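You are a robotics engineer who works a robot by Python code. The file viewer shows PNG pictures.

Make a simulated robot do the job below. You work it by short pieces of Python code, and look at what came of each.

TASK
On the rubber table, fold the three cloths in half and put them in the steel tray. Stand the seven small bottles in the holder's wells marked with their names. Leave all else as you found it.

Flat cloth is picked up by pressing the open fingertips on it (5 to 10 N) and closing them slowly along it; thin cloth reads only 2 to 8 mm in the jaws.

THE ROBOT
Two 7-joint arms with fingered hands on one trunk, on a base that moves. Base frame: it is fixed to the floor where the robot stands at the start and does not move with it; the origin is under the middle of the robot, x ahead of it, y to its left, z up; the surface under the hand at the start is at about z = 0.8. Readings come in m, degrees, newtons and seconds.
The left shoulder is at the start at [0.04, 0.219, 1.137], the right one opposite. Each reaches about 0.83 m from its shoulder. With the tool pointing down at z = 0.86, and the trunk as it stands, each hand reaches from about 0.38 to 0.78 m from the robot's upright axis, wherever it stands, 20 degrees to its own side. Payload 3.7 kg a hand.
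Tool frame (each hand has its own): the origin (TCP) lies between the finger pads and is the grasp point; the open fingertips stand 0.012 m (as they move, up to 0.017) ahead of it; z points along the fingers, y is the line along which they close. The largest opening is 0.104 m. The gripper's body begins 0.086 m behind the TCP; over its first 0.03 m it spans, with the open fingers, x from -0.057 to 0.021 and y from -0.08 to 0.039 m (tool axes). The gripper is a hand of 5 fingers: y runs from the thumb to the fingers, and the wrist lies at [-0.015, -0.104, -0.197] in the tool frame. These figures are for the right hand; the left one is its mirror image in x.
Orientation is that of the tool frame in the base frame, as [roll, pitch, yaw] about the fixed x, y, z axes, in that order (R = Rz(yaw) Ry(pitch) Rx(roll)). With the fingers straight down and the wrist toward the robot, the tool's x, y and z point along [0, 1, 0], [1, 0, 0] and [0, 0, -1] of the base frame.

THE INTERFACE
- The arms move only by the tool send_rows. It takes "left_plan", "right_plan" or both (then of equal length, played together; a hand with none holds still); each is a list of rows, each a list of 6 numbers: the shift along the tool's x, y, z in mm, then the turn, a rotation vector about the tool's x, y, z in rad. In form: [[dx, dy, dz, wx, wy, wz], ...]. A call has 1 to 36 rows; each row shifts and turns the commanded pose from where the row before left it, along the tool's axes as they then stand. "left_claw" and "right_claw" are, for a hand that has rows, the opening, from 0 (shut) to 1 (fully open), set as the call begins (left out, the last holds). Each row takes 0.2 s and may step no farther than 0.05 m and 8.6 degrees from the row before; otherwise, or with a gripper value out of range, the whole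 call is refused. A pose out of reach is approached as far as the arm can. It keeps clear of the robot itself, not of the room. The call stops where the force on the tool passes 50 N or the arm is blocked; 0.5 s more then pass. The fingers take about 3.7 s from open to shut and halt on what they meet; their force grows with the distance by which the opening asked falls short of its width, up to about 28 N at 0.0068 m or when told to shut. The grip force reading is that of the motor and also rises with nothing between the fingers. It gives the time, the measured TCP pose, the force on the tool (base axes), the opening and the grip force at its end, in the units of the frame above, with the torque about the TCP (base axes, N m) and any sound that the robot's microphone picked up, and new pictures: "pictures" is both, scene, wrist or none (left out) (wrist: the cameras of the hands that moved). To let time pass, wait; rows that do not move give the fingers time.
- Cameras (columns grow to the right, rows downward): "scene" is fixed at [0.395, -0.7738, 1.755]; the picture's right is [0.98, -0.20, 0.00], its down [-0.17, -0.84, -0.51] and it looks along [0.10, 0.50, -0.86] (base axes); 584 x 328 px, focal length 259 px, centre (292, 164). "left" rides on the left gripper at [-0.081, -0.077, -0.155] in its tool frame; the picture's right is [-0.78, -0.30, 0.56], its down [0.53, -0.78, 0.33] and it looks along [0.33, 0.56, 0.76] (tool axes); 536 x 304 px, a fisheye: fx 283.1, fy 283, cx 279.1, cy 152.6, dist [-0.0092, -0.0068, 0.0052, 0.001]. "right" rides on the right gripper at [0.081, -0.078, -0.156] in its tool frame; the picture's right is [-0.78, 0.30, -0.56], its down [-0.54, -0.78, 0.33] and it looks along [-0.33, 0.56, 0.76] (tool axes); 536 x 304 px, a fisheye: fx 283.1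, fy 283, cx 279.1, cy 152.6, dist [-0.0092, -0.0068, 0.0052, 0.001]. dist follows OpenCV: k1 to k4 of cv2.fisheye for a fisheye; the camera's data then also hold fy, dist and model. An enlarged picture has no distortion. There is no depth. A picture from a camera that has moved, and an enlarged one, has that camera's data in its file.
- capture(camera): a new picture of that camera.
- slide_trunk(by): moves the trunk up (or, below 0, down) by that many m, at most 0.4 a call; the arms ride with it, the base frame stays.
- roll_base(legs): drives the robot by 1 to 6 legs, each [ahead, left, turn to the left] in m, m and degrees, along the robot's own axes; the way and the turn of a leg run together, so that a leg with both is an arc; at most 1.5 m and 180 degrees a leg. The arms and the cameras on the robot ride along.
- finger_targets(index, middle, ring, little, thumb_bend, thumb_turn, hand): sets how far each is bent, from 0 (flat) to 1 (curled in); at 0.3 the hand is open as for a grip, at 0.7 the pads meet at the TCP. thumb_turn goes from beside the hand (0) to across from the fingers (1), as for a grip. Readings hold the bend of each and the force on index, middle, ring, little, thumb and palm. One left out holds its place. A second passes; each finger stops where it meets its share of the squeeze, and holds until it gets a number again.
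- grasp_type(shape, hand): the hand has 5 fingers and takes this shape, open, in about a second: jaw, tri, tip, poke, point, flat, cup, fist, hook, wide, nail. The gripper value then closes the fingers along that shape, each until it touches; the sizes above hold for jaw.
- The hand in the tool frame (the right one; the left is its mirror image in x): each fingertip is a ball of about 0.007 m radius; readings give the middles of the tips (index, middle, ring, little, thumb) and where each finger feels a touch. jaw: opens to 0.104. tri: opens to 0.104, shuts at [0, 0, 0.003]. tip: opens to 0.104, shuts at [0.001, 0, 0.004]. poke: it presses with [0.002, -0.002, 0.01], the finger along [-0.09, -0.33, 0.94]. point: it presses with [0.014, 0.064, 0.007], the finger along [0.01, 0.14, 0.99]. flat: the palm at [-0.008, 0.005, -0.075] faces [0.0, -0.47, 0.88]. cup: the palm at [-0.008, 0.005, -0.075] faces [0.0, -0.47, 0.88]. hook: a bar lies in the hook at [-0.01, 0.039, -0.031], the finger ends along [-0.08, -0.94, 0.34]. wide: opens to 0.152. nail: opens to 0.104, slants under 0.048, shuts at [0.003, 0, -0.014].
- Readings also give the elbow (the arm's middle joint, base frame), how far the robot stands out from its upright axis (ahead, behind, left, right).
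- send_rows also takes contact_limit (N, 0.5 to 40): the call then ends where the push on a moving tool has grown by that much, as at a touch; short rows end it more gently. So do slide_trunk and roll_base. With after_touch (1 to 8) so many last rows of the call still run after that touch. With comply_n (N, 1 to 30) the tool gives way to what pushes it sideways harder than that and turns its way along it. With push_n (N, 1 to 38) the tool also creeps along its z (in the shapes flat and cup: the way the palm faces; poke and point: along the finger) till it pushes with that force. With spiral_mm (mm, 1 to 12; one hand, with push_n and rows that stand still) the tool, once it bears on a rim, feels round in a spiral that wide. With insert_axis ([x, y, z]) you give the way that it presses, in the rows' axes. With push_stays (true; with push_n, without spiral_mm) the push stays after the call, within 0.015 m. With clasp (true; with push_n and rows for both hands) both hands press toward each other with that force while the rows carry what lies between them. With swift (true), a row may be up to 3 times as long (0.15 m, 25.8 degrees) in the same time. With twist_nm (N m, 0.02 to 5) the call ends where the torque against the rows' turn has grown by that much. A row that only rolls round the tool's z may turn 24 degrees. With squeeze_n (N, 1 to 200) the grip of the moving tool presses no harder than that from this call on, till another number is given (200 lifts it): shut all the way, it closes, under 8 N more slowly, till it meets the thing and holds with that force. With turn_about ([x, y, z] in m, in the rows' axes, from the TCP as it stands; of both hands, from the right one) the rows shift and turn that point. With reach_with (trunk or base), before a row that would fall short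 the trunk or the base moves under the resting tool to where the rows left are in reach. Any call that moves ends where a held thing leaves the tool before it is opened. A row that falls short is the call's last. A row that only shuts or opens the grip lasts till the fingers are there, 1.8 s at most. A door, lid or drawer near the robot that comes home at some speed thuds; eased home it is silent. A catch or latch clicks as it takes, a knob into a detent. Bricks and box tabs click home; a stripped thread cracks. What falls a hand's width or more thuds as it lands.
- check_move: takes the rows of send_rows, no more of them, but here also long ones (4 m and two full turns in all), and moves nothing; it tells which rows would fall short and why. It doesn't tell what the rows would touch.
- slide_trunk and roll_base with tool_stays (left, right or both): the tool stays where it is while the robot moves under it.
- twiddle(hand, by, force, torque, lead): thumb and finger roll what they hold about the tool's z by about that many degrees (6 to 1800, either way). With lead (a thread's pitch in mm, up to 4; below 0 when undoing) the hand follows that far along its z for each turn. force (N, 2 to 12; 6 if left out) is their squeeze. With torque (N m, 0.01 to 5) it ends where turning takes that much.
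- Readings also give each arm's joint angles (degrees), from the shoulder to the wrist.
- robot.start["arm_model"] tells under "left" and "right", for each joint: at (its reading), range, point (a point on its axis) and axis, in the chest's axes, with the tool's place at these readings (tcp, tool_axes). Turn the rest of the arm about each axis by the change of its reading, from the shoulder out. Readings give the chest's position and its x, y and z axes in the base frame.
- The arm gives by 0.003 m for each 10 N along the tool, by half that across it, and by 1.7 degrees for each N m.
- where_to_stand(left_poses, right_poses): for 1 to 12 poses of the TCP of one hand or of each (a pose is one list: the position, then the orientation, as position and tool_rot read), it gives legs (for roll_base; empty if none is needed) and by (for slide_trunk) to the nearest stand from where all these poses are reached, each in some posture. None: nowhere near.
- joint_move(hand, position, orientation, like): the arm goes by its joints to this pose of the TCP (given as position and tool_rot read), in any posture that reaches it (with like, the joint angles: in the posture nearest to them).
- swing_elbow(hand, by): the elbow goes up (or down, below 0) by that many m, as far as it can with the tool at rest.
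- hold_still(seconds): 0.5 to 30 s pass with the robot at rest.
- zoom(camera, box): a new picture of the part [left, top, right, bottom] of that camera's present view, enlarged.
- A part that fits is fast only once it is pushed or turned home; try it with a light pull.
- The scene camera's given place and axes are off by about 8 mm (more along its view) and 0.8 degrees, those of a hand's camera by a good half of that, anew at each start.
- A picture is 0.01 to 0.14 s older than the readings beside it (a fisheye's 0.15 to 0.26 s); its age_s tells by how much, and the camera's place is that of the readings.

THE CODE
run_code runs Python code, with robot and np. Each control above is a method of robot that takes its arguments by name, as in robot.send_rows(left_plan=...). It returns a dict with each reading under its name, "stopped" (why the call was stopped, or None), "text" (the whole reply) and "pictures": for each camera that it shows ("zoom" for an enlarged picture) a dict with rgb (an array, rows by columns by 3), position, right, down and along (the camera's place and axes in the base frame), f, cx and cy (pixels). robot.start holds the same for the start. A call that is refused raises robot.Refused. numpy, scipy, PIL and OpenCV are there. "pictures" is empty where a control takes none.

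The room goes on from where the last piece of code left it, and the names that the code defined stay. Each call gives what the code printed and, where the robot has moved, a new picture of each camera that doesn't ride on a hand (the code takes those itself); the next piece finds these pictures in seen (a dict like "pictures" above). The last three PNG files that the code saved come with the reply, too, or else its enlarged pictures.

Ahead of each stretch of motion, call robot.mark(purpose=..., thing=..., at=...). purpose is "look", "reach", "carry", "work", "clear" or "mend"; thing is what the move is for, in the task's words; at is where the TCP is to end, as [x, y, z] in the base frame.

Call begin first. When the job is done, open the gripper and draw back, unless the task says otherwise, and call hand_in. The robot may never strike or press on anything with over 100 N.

Request:
begin()

```text
The code runs in /workdir/runs/start0.
clock: 0.0
left_position: [0.4939, 0.2607, 1.0529]
left_tool_rot: [179.6, -0.1, 90.3]
left_contact_force: [0.0, 0.0, 0.0]
left_wrist_torque: [0.0, 0.0, 0.0]
left_width: 0.1037
left_grip_force: 0.2
left_shape: jaw
left_bend: [0.3, 0.3, 0.3, 0.3, 0.3, 0.97]
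left_finger forces: [0.0, 0.1, 0.1, 0.0, 0.0, 0.1]
left_fingertips: [[-0.0063, 0.0586, 0.0032], [0.011, 0.0588, 0.0046], [0.0284, 0.0596, 0.0001], [0.0426, 0.0567, -0.0197], [0.0, -0.0589, 0.0017]]
left_joint angles: [74.9, 55.4, -47.6, 113.6, 63.3, -96.7, 46.1]
left_elbow: [0.229, 0.4719, 1.0999]
right_position: [0.4394, -0.1298, 1.0411]
right_tool_rot: [-179.7, -0.3, 90.2]
right_contact_force: [0.0, 0.0, 0.0]
right_wrist_torque: [0.0, 0.0, 0.0]
right_width: 0.1037
right_grip_force: 0.0
right_shape: jaw
right_bend: [0.3, 0.3, 0.3, 0.3, 0.3, 0.97]
right_finger forces: [0.1, 0.1, 0.1, 0.1, 0.0, 0.0]
right_fingertips: [[0.006, 0.0589, 0.0033], [-0.0116, 0.0596, 0.0042], [-0.0285, 0.0594, -0.0008], [-0.0436, 0.0573, -0.0191], [0.0001, -0.0587, 0.0027]]
right_joint angles: [104.9, 45.2, -85.0, 124.7, 71.4, -89.6, 78.8]
right_elbow: [0.2692, -0.4298, 1.2]
trunk travel left (down, up): [-0.374, 0.097]
robot x, y, heading: [-0.0011, 0.0012, -0.2]
stands out: [0.57, 0.36, 0.55, 0.5]
chest position: [0.0022, 0.0005, 1.1365]
chest axes: [[1.0, 0.0, -0.0019], [0.0, 1.0, -0.0005], [0.0019, 0.0005, 1.0]]
at 0 s; pictures: scene
```

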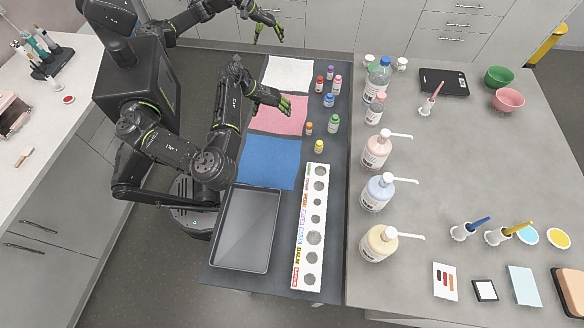

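```python
from PIL import Image
import cv2, json
def save(p,name,scale=1):
    im=Image.fromarray(np.asarray(p['rgb']).astype(np.uint8))
    if scale!=1: im=im.resize((int(im.width*scale),int(im.height*scale)),Image.LANCZOS)
    im.save(name)
s=robot.start
print(s.keys())
p=s['pictures']['scene']
print({k:v for k,v in p.items() if k!='rgb'})
Z={}
for n,b in dict(bott=[295,55,355,160],hold=[275,155,345,300],all=[190,40,370,310]).items():
    r=robot.zoom(camera='scene',box=b)
    Z[n]=r['pictures']['zoom']
    print(n,Z[n]['rgb'].shape,{k:v for k,v in Z[n].items() if k!='rgb'})
    save(Z[n],n+'.png')
```

```text
dict_keys(['stopped', 'text', 'clock', 'left_position', 'left_tool_rot', 'left_contact_force', 'left_wrist_torque', 'left_width', 'left_grip_force', 'left_shape', 'left_bend', 'left_finger forces', 'left_fingertips', 'left_joint angles', 'left_elbow', 'right_position', 'right_tool_rot', 'right_contact_force', 'right_wrist_torque', 'right_width', 'right_grip_force', 'right_shape', 'right_bend', 'right_finger forces', 'right_fingertips', 'right_joint angles', 'right_elbow', 'trunk travel left (down, up)', 'robot x, y, heading', 'stands out', 'chest position', 'chest axes', 'pictures', 'arm_model'])
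{'position': array([ 0.395 , -0.7738,  1.755 ]), 'right': array([ 0.9791, -0.2036,  0.    ]), 'down': array([-0.1746, -0.8398, -0.514 ]), 'along': array([ 0.1047,  0.5033, -0.8578]), 'f': 259.3, 'cx': 292.0, 'cy': 164.0, 'age_s': 0.116}
bott (328, 584, 3) {'position': array([ 0.395 , -0.7738,  1.755 ]), 'right': array([ 0.9791, -0.2036,  0.    ]), 'down': array([-0.1746, -0.8398, -0.514 ]), 'along': array([ 0.1047,  0.5033, -0.8578]), 'f': 810.1, 'cx': 188.9, 'cy': 340.5, 'age_s': 0.116}
hold (328, 584, 3) {'position': array([ 0.395 , -0.7738,  1.755 ]), 'right': array([ 0.9791, -0.2036,  0.    ]), 'down': array([-0.1746, -0.8398, -0.514 ]), 'along': array([ 0.1047,  0.5033, -0.8578]), 'f': 586.6, 'cx': 251.3, 'cy': 20.4, 'age_s': 0.116}
all (328, 584, 3) {'position': array([ 0.395 , -0.7738,  1.755 ]), 'right': array([ 0.9791, -0.2036,  0.    ]), 'down': array([-0.1746, -0.8398, -0.514 ]), 'along': array([ 0.1047,  0.5033, -0.8578]), 'f': 315.0, 'cx': 306.6, 'cy': 150.6, 'age_s': 0.116}
at 0 s; pictures: bott.png, hold.png, all.png
```

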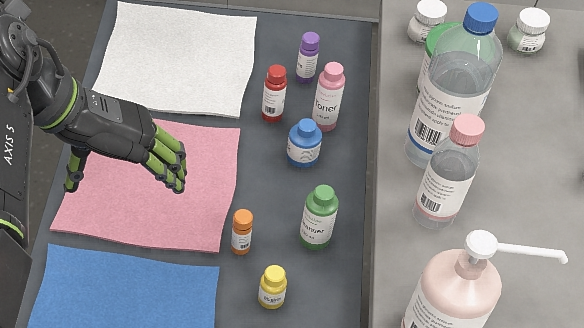

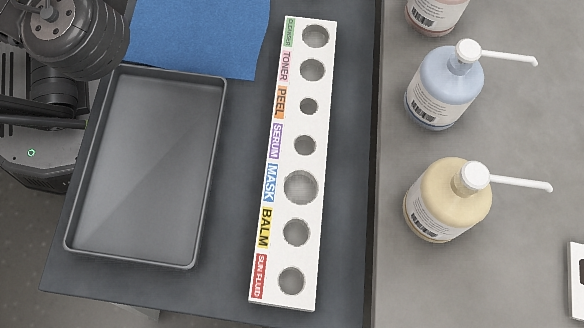

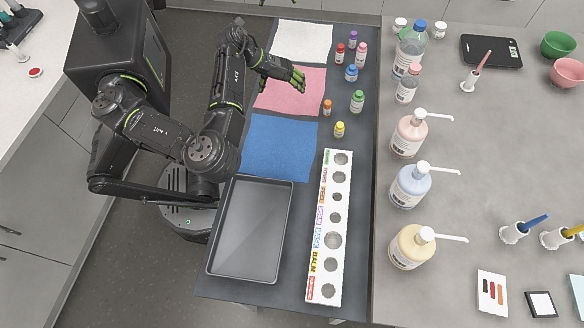

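```python
C={}
for c in ['left','right']:
    r=robot.capture(camera=c); C[c]=r['pictures'][c]; save(C[c],c+'.png',2)
    print({k:v for k,v in C[c].items() if k!='rgb'})
r=robot.zoom(camera='scene',box=[295,60,355,115]);Z['b1']=r['pictures']['zoom'];save(Z['b1'],'b1.png',2)
```

```text
{'position': array([0.4165, 0.179 , 1.2063]), 'right': array([-0.2872, -0.7778, -0.559 ]), 'down': array([-0.7769,  0.5305, -0.339 ]), 'along': array([ 0.5603,  0.3369, -0.7567]), 'f': 283.1, 'cx': 279.1, 'cy': 152.6, 'fy': 283.0, 'dist': array([-0.0092, -0.0068,  0.0052,  0.001 ]), 'model': 'fisheye', 'age_s': 0.24}
{'position': array([ 0.3625, -0.0499,  1.1975]), 'right': array([ 0.3018, -0.7766,  0.5529]), 'down': array([-0.7754, -0.5374, -0.3316]), 'along': array([ 0.5547, -0.3287, -0.7644]), 'f': 283.1, 'cx': 279.1, 'cy': 152.6, 'fy': 283.0, 'dist': array([-0.0092, -0.0068,  0.0052,  0.001 ]), 'model': 'fisheye', 'age_s': 0.202}
at 0 s; pictures: left.png, right.png, b1.png
```

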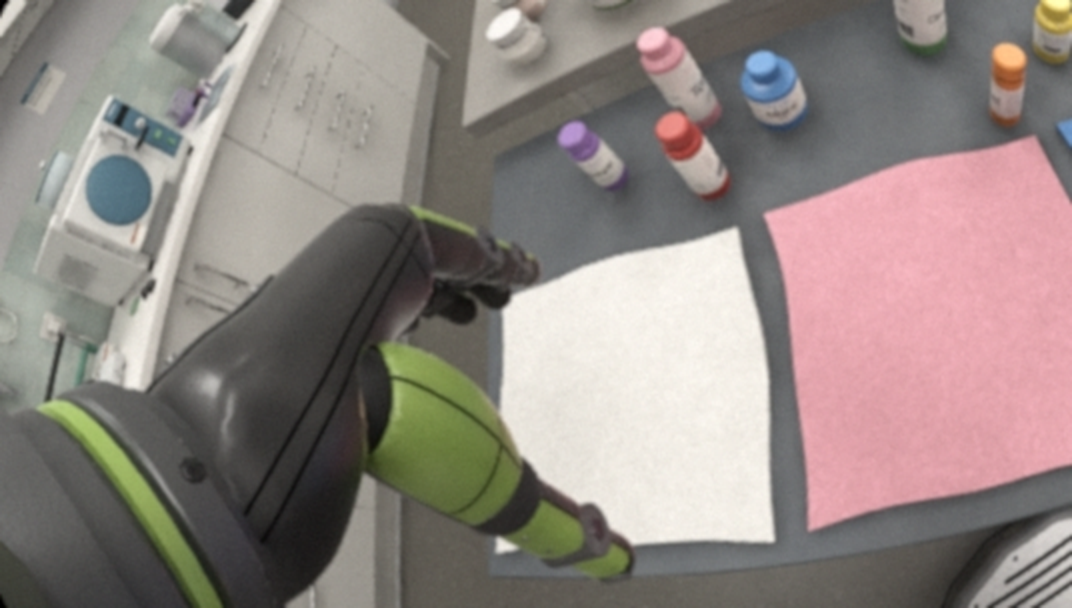

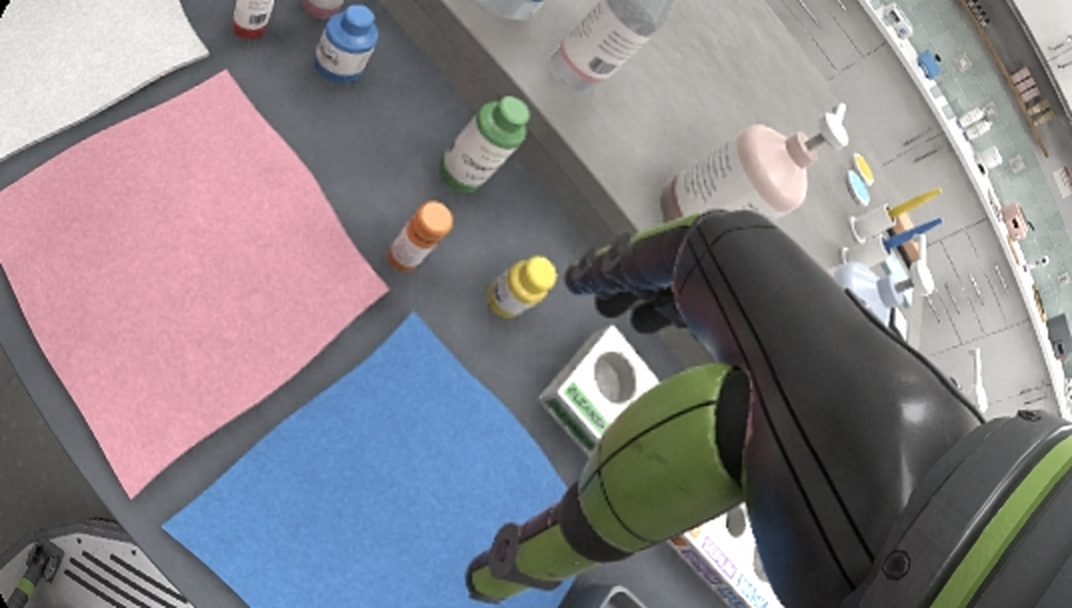

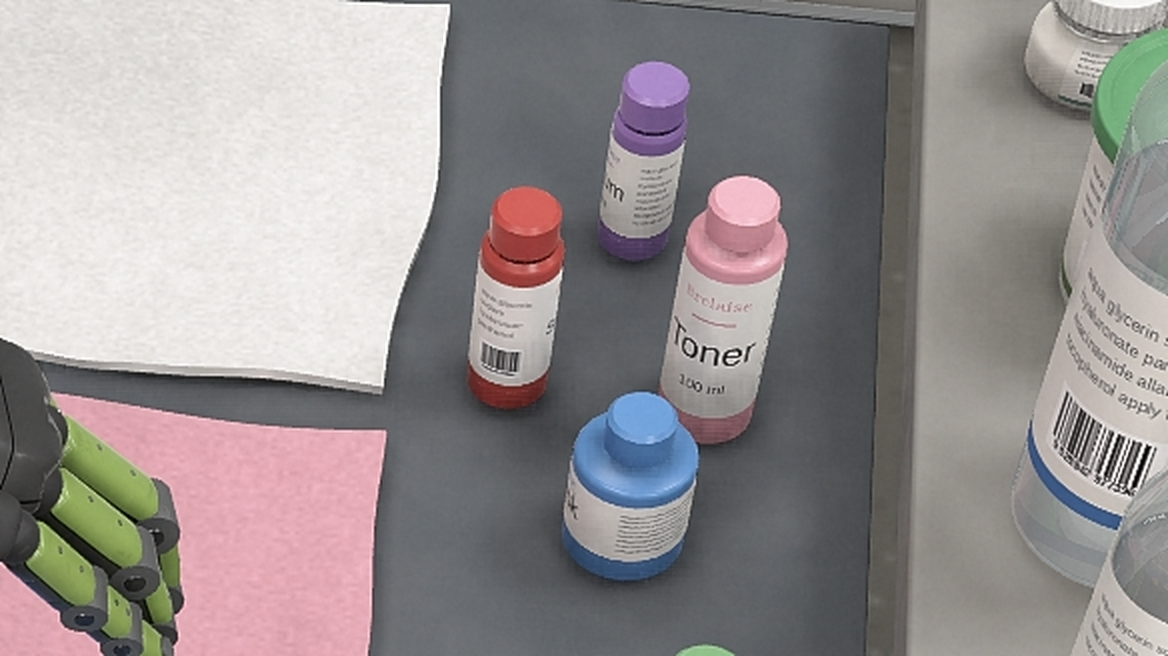

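```python
def zoom(cam,box,name,scale=2):
    r=robot.zoom(camera=cam,box=box);Z[name]=r['pictures']['zoom'];save(Z[name],name+'.png',scale);return Z[name]
zoom('scene',[295,108,355,162],'b2')
zoom('scene',[280,157,345,228],'h1')
zoom('scene',[275,225,340,296],'h2')
```

```text
at 0 s; pictures: b2.png, h1.png, h2.png
```

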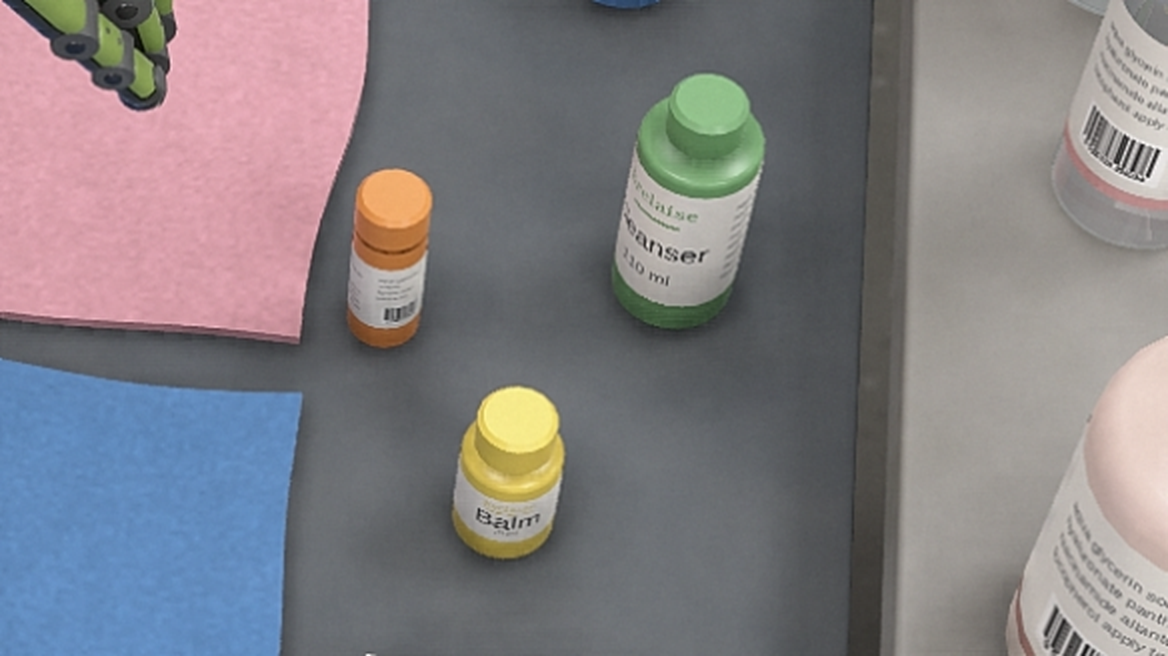

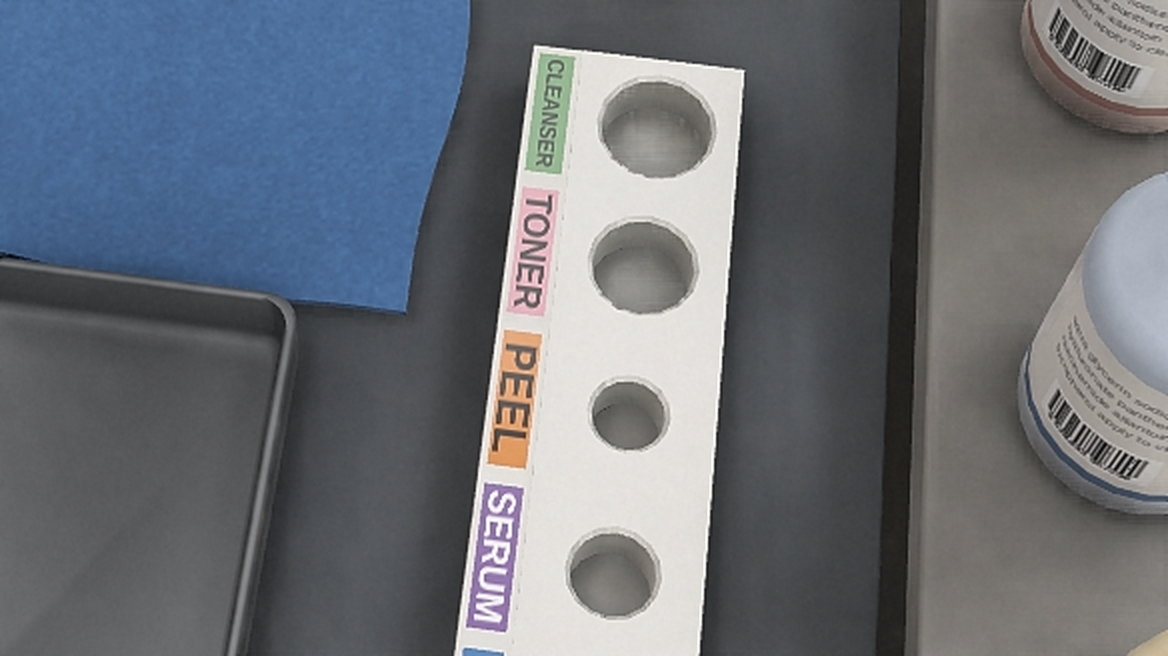

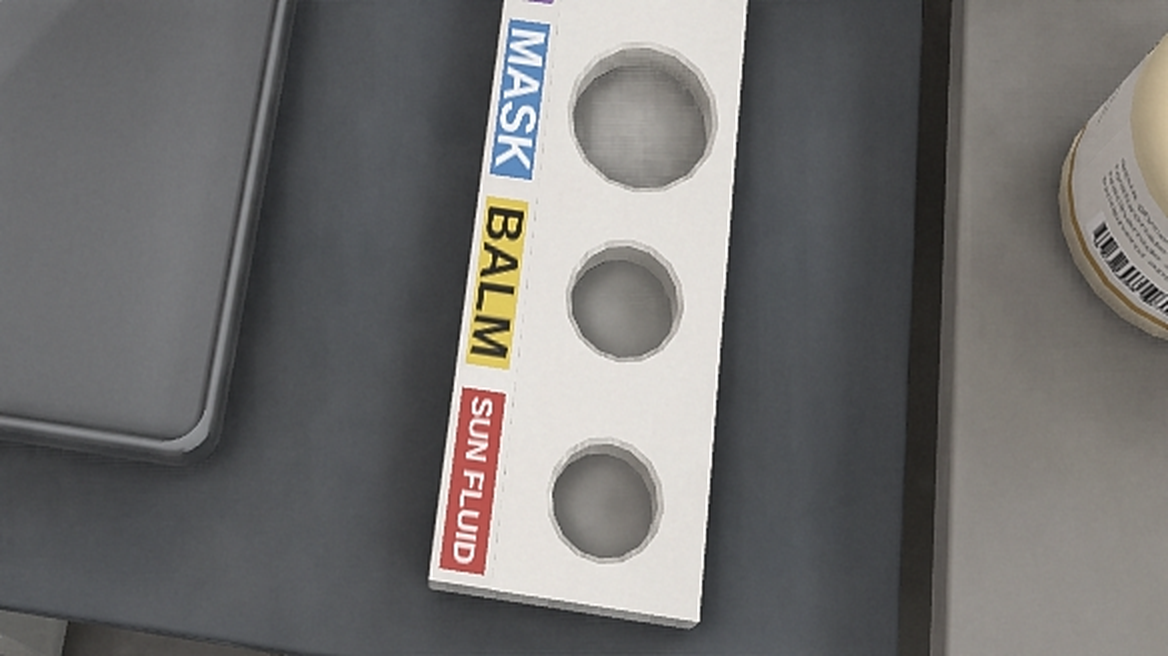

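```python
for n,c,b in [('r1','right',[170,30,310,170]),('r2','right',[70,0,220,60]),('r3','right',[255,140,395,304])]:
    z=zoom(c,b,n); print(n,z['rgb'].shape,{k:v for k,v in z.items() if k!='rgb'})
```

```text
r1 (536, 536, 3) {'position': array([ 0.3625, -0.0499,  1.1975]), 'right': array([ 0.3018, -0.7766,  0.5529]), 'down': array([-0.7754, -0.5374, -0.3316]), 'along': array([ 0.5547, -0.3287, -0.7644]), 'f': 963.2, 'cx': 421.8, 'cy': 473.5, 'age_s': 0.202}
r2 (536, 536, 3) {'position': array([ 0.3625, -0.0499,  1.1975]), 'right': array([ 0.3018, -0.7766,  0.5529]), 'down': array([-0.7754, -0.5374, -0.3316]), 'along': array([ 0.5547, -0.3287, -0.7644]), 'f': 633.0, 'cx': 675.3, 'cy': 623.7, 'age_s': 0.202}
r3 (536, 536, 3) {'position': array([ 0.3625, -0.0499,  1.1975]), 'right': array([ 0.3018, -0.7766,  0.5529]), 'down': array([-0.7754, -0.5374, -0.3316]), 'along': array([ 0.5547, -0.3287, -0.7644]), 'f': 781.5, 'cx': 113.9, 'cy': 36.6, 'age_s': 0.202}
at 0 s; pictures: r1.png, r2.png, r3.png
```

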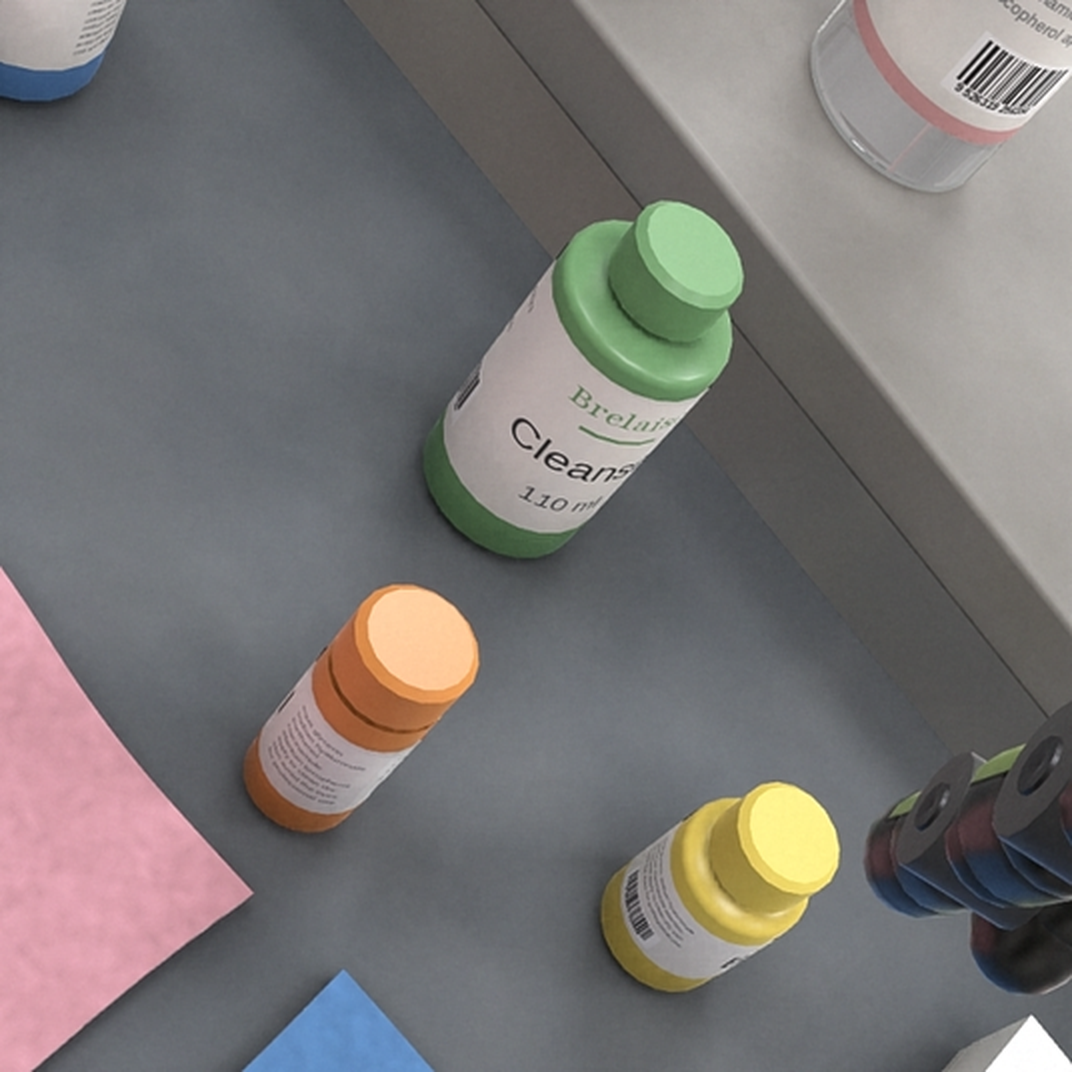

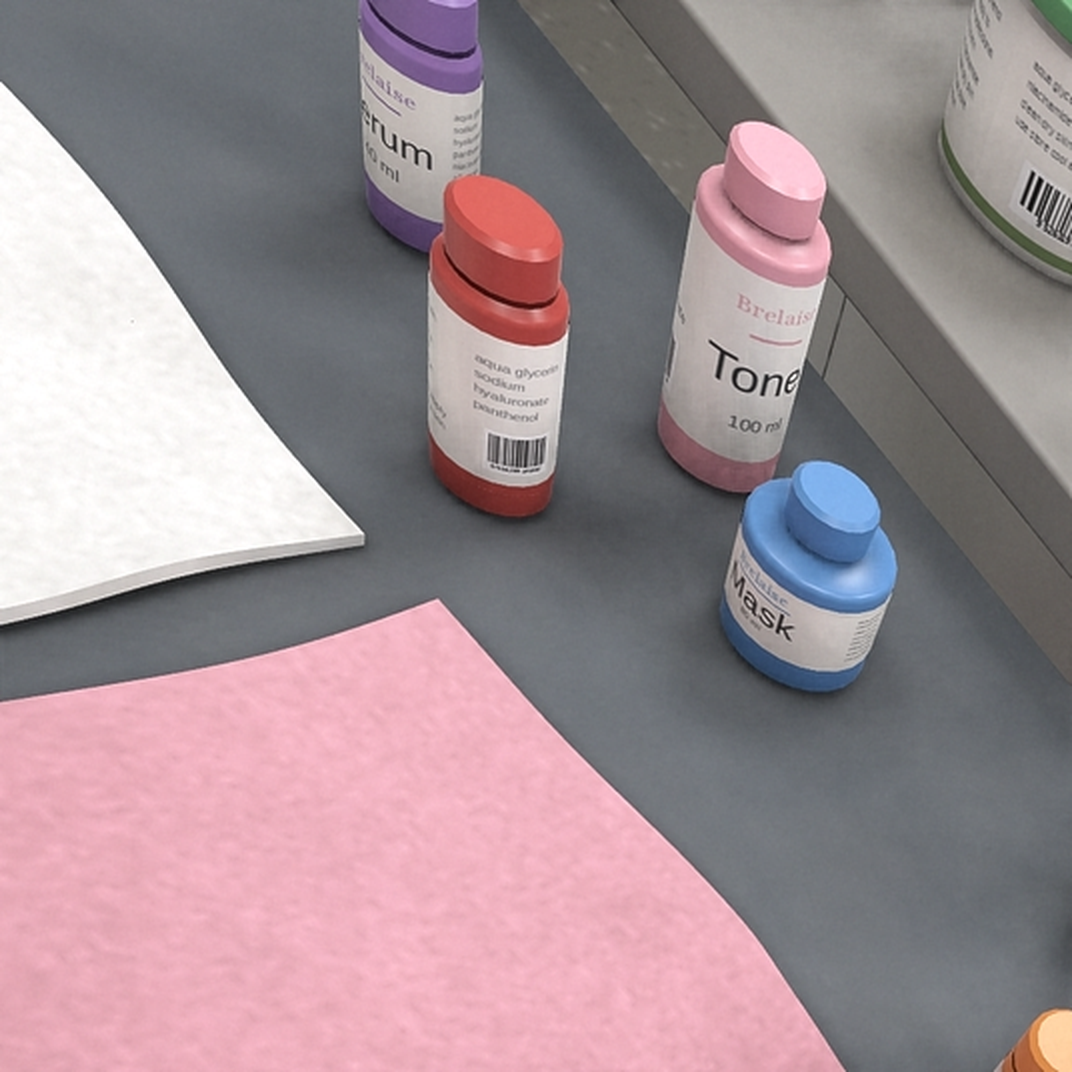

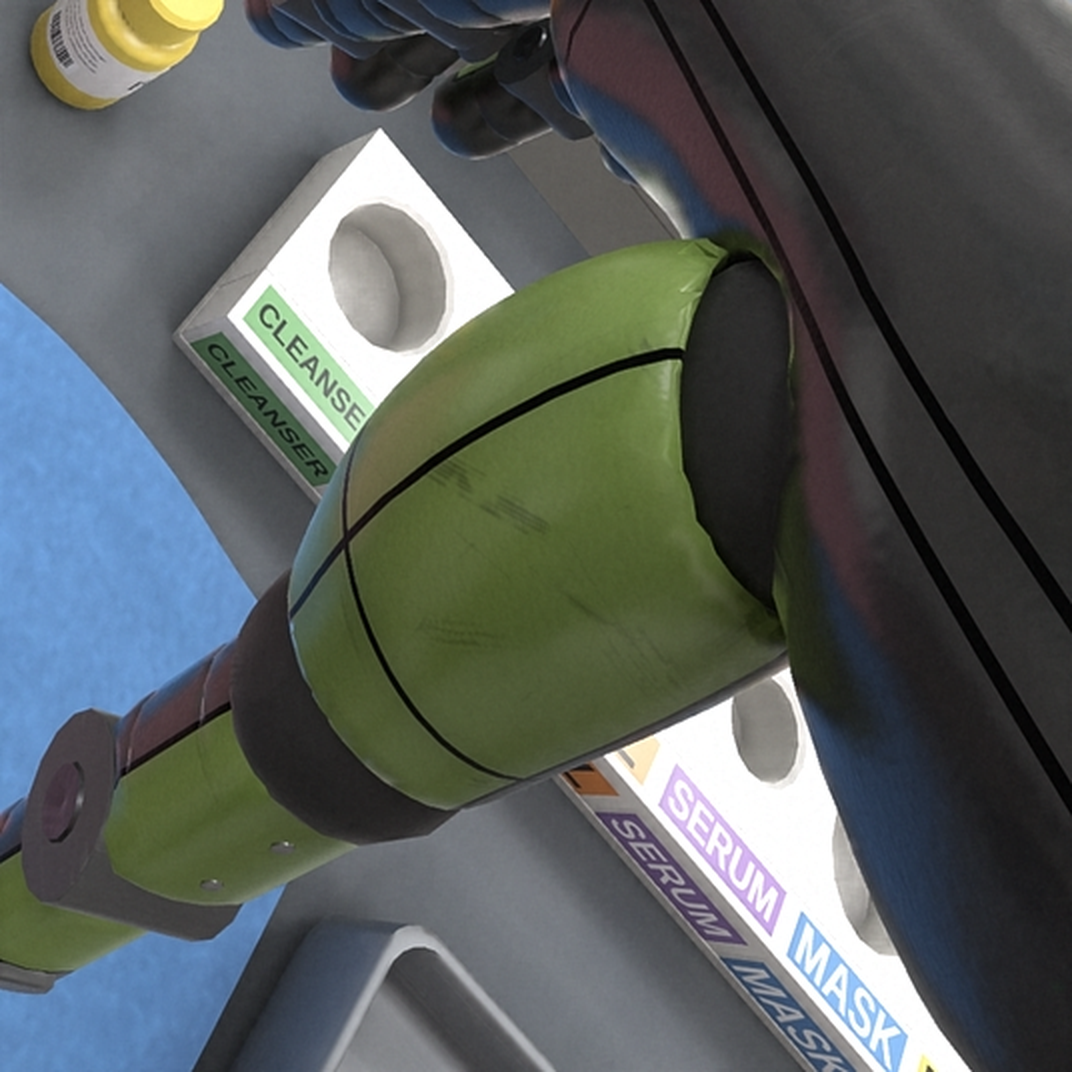

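```python
for n,c,b in [('l1','left',[265,0,425,125]),('l2','left',[430,0,536,90]),('c1','scene',[225,50,335,140])]:
    z=zoom(c,b,n); print(n,z['rgb'].shape,{k:v for k,v in z.items() if k!='rgb'})
```

```text
l1 (536, 536, 3) {'position': array([0.4165, 0.179 , 1.2063]), 'right': array([-0.2872, -0.7778, -0.559 ]), 'down': array([-0.7769,  0.5305, -0.339 ]), 'along': array([ 0.5603,  0.3369, -0.7567]), 'f': 765.5, 'cx': 42.2, 'cy': 563.4, 'age_s': 0.24}
l2 (536, 536, 3) {'position': array([0.4165, 0.179 , 1.2063]), 'right': array([-0.2872, -0.7778, -0.559 ]), 'down': array([-0.7769,  0.5305, -0.339 ]), 'along': array([ 0.5603,  0.3369, -0.7567]), 'f': 562.7, 'cx': -340.1, 'cy': 598.5, 'age_s': 0.24}
c1 (328, 584, 3) {'position': array([ 0.395 , -0.7738,  1.755 ]), 'right': array([ 0.9791, -0.2036,  0.    ]), 'down': array([-0.1746, -0.8398, -0.514 ]), 'along': array([ 0.1047,  0.5033, -0.8578]), 'f': 945.1, 'cx': 335.7, 'cy': 415.5, 'age_s': 0.116}
at 0 s; pictures: l1.png, l2.png, c1.png
```

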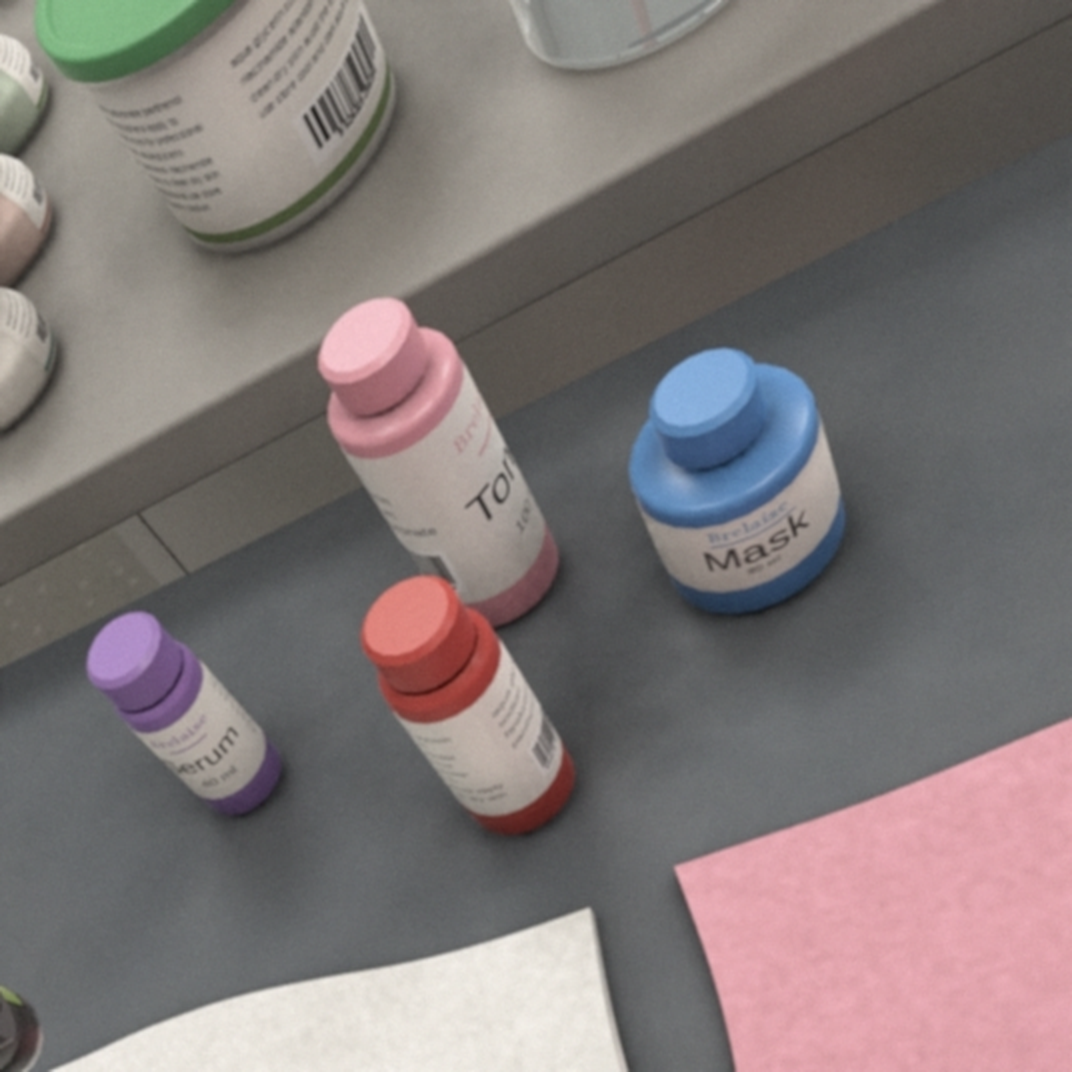

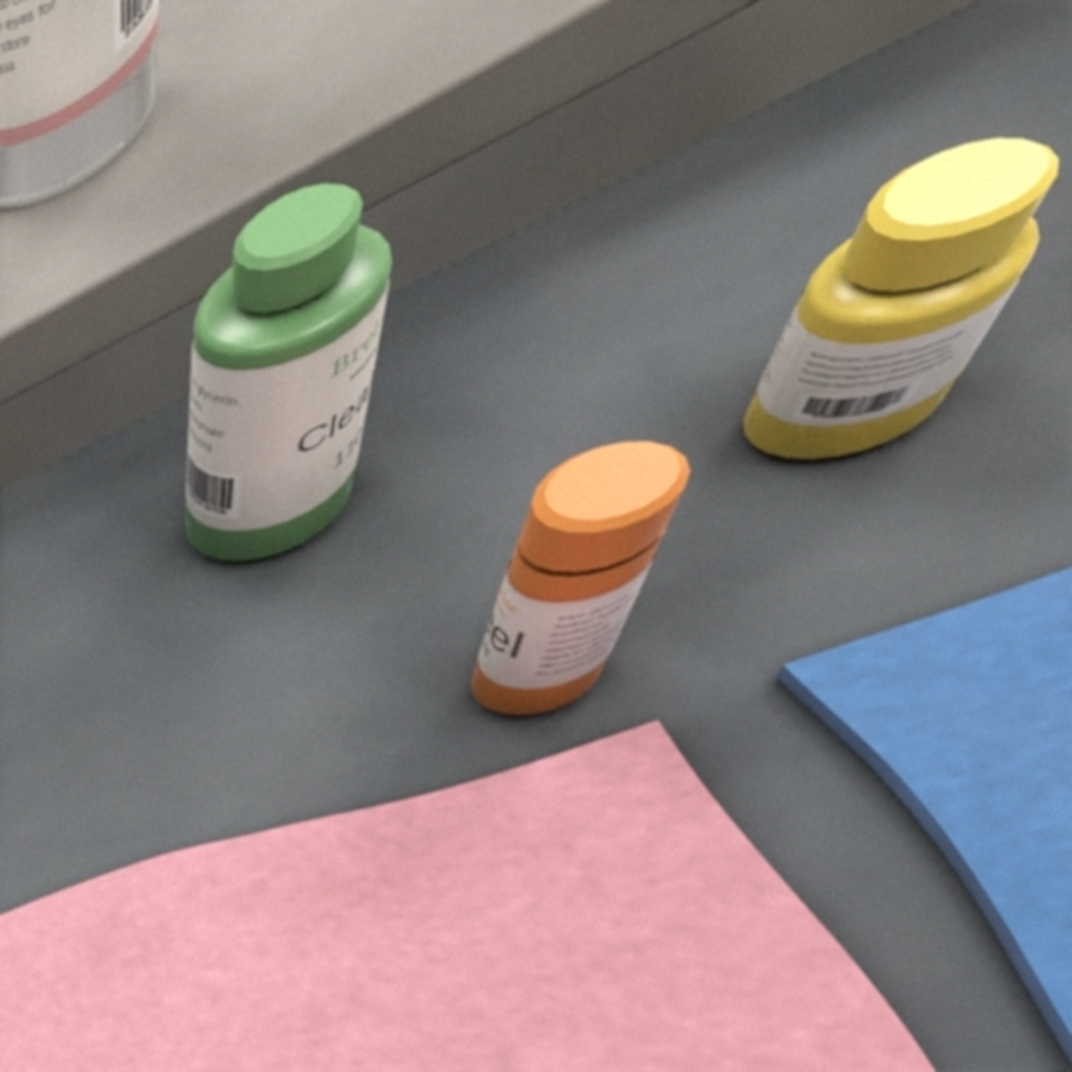

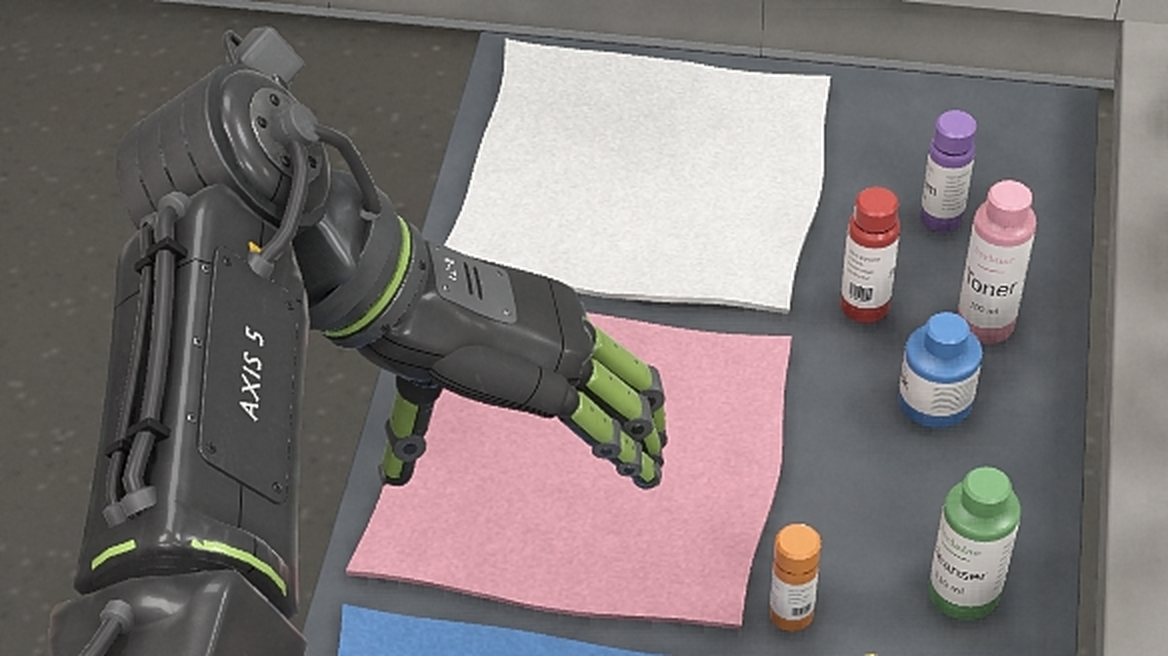

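```python
from scipy.spatial.transform import Rotation as Rot
from scipy.optimize import least_squares
Z['L0']=C['left'];Z['R0']=C['right']
def camR(p):
    M=np.array([p['right'],p['down'],p['along']]).T
    u,_,v=np.linalg.svd(M);return u@v
def raycam(p,uv,scale=2):
    u,v=uv[0]/scale,uv[1]/scale
    if p.get('model')=='fisheye':
        K=np.array([[p['f'],0,p['cx']],[0,p['fy'],p['cy']],[0,0,1.]])
        q=cv2.fisheye.undistortPoints(np.array([[[u,v]]],float),K,np.array(p['dist'],float))[0,0]
        d=np.array([q[0],q[1],1])
    else: d=np.array([(u-p['cx'])/p['f'],(v-p['cy'])/p['f'],1])
    return d/np.linalg.norm(d)
obs={
'green':dict(b2=(710,104),r1=(690,253),l2=(300,222)),
'orange':dict(b2=(394,197),r1=(420,640),l2=(612,481)),
'yellow':dict(b2=(518,418),r1=(791,836),l2=(966,184)),
'red':dict(b1=(527,210),r2=(504,217),l1=(411,616)),
'pink':dict(b1=(744,201),r2=(777,160),l1=(366,337)),
'blue':dict(b1=(642,417),r2=(837,494),l1=(703,389)),
'purple':dict(b1=(656,84),l1=(124,649)),
'pFR':dict(b2=(300,337),r1=(253,892),l2=(659,720)),
'bFL':dict(b2=(302,393),r1=(344,970),l2=(783,665)),
'pFL':dict(b1=(386,431),r2=(438,599),l1=(675,866)),
'wFR':dict(b1=(384,386),r2=(364,533),l1=(590,908)),
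'hFL':dict(h1=(745,70),r1=(1031,1016),r3=(380,128)),
'hNL':dict(h1=(535,46),r3=(228,317)),
'wellC':dict(h1=(657,128),r3=(391,275)),
'wNL':dict(c1=(506,40),L0=(497,551)),
'pNR':dict(c1=(347,571),R0=(133,498)),
'bNL':dict(c1=(343,604),R0=(162,526)),
}
def which(n): return {'l':'left','L':'left','r':'right','R':'right'}.get(n[0],'scene')
cams=['scene','left','right']
names=list(obs)
def tri(rays):
    A=np.zeros((3,3));b=np.zeros(3)
    for o,d in rays:
        P=np.eye(3)-np.outer(d,d);A+=P;b+=P@o
    return np.linalg.solve(A,b)
X0=np.array([tri([(Z[k]['position'],camR(Z[k])@raycam(Z[k],uv)) for k,uv in obs[n].items()]) for n in names])
for n,x in zip(names,X0):print(n,x.round(4))
sig={'scene':(0.008,0.8),'left':(0.005,0.5),'right':(0.005,0.5)}
def res(v):
    r=[];X=v[18:].reshape(-1,3)
    for i,c in enumerate(cams):
        r+=list(v[6*i:6*i+3]/sig[c][0]*1.5)+list(v[6*i+3:6*i+6]/np.radians(sig[c][1])*1.5)
    for n,x in zip(names,X):
        for k,uv in obs[n].items():
            i=cams.index(which(k));p=Z[k]
            R=Rot.from_rotvec(v[6*i+3:6*i+6]).as_matrix()@camR(p);o=p['position']+v[6*i:6*i+3]
            d=R.T@(x-o);d/=np.linalg.norm(d)
            s=0.0005 if i==0 else (0.003 if k in('L0','R0') else 0.001)
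            r+=list((d-raycam(p,uv))/s)
    zs=[X[names.index(n)][2] for n in ['pFR','bFL','pFL','wFR','wNL','pNR','bNL']]
    r+=list((np.array(zs)-np.mean(zs))/0.001)
    return np.array(r)
sol=least_squares(res,np.r_[np.zeros(18),X0.ravel()])
print(sol.cost,sol.x[:18].reshape(3,6).round(4))
P=dict(zip(names,sol.x[18:].reshape(-1,3)))
for n in names:print(n,P[n].round(4))
corr={c:sol.x[6*i:6*i+6] for i,c in enumerate(cams)}
```

```text
green [ 0.7293 -0.0792  0.8969]
orange [ 0.6161 -0.0751  0.8686]
yellow [ 0.6385 -0.1708  0.858 ]
red [0.7294 0.1798 0.8875]
pink [0.8093 0.1473 0.9064]
blue [0.7547 0.0835 0.862 ]
purple [0.8087 0.2545 0.8817]
pFR [ 0.5825 -0.079   0.8004]
bFL [ 0.5778 -0.1046  0.8006]
pFL [0.6697 0.1572 0.7998]
wFR [0.6746 0.1833 0.7995]
hFL [ 0.6549 -0.268   0.8246]
hNL [ 0.5662 -0.2362  0.8276]
wellC [ 0.6104 -0.2874  0.8254]
wNL [0.5237 0.482  0.8276]
pNR [0.3429 0.002  0.8215]
bNL [ 0.3376 -0.0222  0.82  ]
12.473150989525003 [[-0.0012 -0.0034 -0.0041 -0.0066 -0.0068  0.0121]
 [-0.0066  0.0008  0.0019 -0.0004  0.0071 -0.0067]
 [ 0.007   0.0005 -0.0003 -0.0035 -0.0034 -0.0016]]
green [ 0.7265 -0.0833  0.896 ]
orange [ 0.6148 -0.0797  0.8655]
yellow [ 0.6373 -0.1757  0.8554]
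red [0.7256 0.1751 0.8861]
pink [0.8041 0.1423 0.9064]
blue [0.7515 0.0792 0.8608]
purple [0.8028 0.2521 0.8752]
pFR [ 0.5818 -0.0838  0.7952]
bFL [ 0.5772 -0.1097  0.7954]
pFL [0.6683 0.1538 0.7954]
wFR [0.6729 0.1799 0.7953]
hFL [ 0.6605 -0.2716  0.8228]
hNL [ 0.5707 -0.2412  0.8223]
wellC [ 0.615  -0.2923  0.8216]
wNL [0.5206 0.5054 0.7953]
pNR [0.3435 0.0049 0.7954]
bNL [ 0.3382 -0.0209  0.7954]
at 0 s; pictures: none, as the robot has not moved
```

```python
def cpose(p,cam):
    c=corr[cam]
    return p['position']+c[:3], Rot.from_rotvec(c[3:]).as_matrix()@camR(p)
def onplane(p,cam,uv,z,scale=2):
    o,R=cpose(p,cam);d=R@raycam(p,uv,scale);return o+d*(z-o[2])/d[2]
def proj(p,cam,X,use=True):
    o,R=cpose(p,cam) if use else (p['position'],camR(p))
    X=np.atleast_2d(X);d=(X-o)@R
    if p.get('model')=='fisheye':
        r=np.hypot(d[:,0],d[:,1]);th=np.arctan2(r,d[:,2]);k=p['dist']
        td=th*(1+k[0]*th**2+k[1]*th**4+k[2]*th**6+k[3]*th**8)
        return np.c_[p['f']*td*d[:,0]/r+p['cx'],p['fy']*td*d[:,1]/r+p['cy']]
    return np.c_[p['f']*d[:,0]/d[:,2]+p['cx'],p['f']*d[:,1]/d[:,2]+p['cy']]
def topview(ps,cam,xr,yr,z,name,ppm=1000,grid=0.05):
    # picture: right = +x, up = +y
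    xs=np.arange(xr[0],xr[1],1/ppm);ys=np.arange(yr[1],yr[0],-1/ppm)
    XX,YY=np.meshgrid(xs,ys);X=np.c_[XX.ravel(),YY.ravel(),np.full(XX.size,z)]
    out=np.zeros(XX.shape+(3,),np.uint8)
    for p in ps:
        uv=proj(p,cam,X).astype(np.float32)-0.5
        mx=uv[:,0].reshape(XX.shape);my=uv[:,1].reshape(XX.shape)
        im=cv2.remap(np.asarray(p['rgb']).astype(np.uint8),mx,my,cv2.INTER_CUBIC)
        h,w=p['rgb'].shape[:2];m=(mx>1)&(mx<w-2)&(my>1)&(my<h-2);out[m]=im[m]
    raw=out.copy()
    if grid:
        ov=out.copy()
        for x in np.arange(np.ceil(xr[0]/grid)*grid,xr[1],grid):
            u=int(round((x-xr[0])*ppm));cv2.line(ov,(u,0),(u,out.shape[0]),(255,255,0),1)
        for y in np.arange(np.ceil(yr[0]/grid)*grid,yr[1],grid):
            v=int(round((yr[1]-y)*ppm));cv2.line(ov,(0,v),(out.shape[1],v),(255,255,0),1)
        out=cv2.addWeighted(out,0.7,ov,0.3,0)
        for x in np.arange(np.ceil(xr[0]/grid)*grid,xr[1],grid):
            cv2.putText(out,'%.2f'%x,(int((x-xr[0])*ppm)-14,12),0,0.38,(255,0,0),1)
        for y in np.arange(np.ceil(yr[0]/grid)*grid,yr[1],grid):
            cv2.putText(out,'%.2f'%y,(0,int((yr[1]-y)*ppm)+4),0,0.38,(255,0,0),1)
    Image.fromarray(out).save(name);return raw
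zoom('scene',[200,125,320,205],'c2');zoom('scene',[195,175,335,305],'t1')
topview([Z['all'],Z['t1'],Z['hold'],Z['c2'],Z['c1']],'scene',(0.05,0.95),(-0.8,0.55),0.795,'top.png',ppm=900)
for n,k,uv,z in [('bFR','h1',(407,310),.795),('wFL','c1',(830,76),.795),('hFR','h2',(700,621),.822),('hNR','h2',(429,579),.822)]:
    P[n]=onplane(Z[k],'scene',uv,z);print(n,P[n].round(4))
P['wNR']=onplane(Z['L0'],'left',(774,541),.795);P['pNL']=onplane(Z['L0'],'left',(810,529),.795);print(P['wNR'],P['pNL'])
```

```text
bFR [ 0.4913 -0.3464  0.795 ]
wFL [0.7596 0.4179 0.795 ]
hFR [ 0.5033 -0.7269  0.822 ]
hNR [ 0.4131 -0.6958  0.822 ]
[0.43340804 0.26947606 0.795     ] [0.42921215 0.24218974 0.795     ]
at 0 s; pictures: c2.png, t1.png, top.png
```

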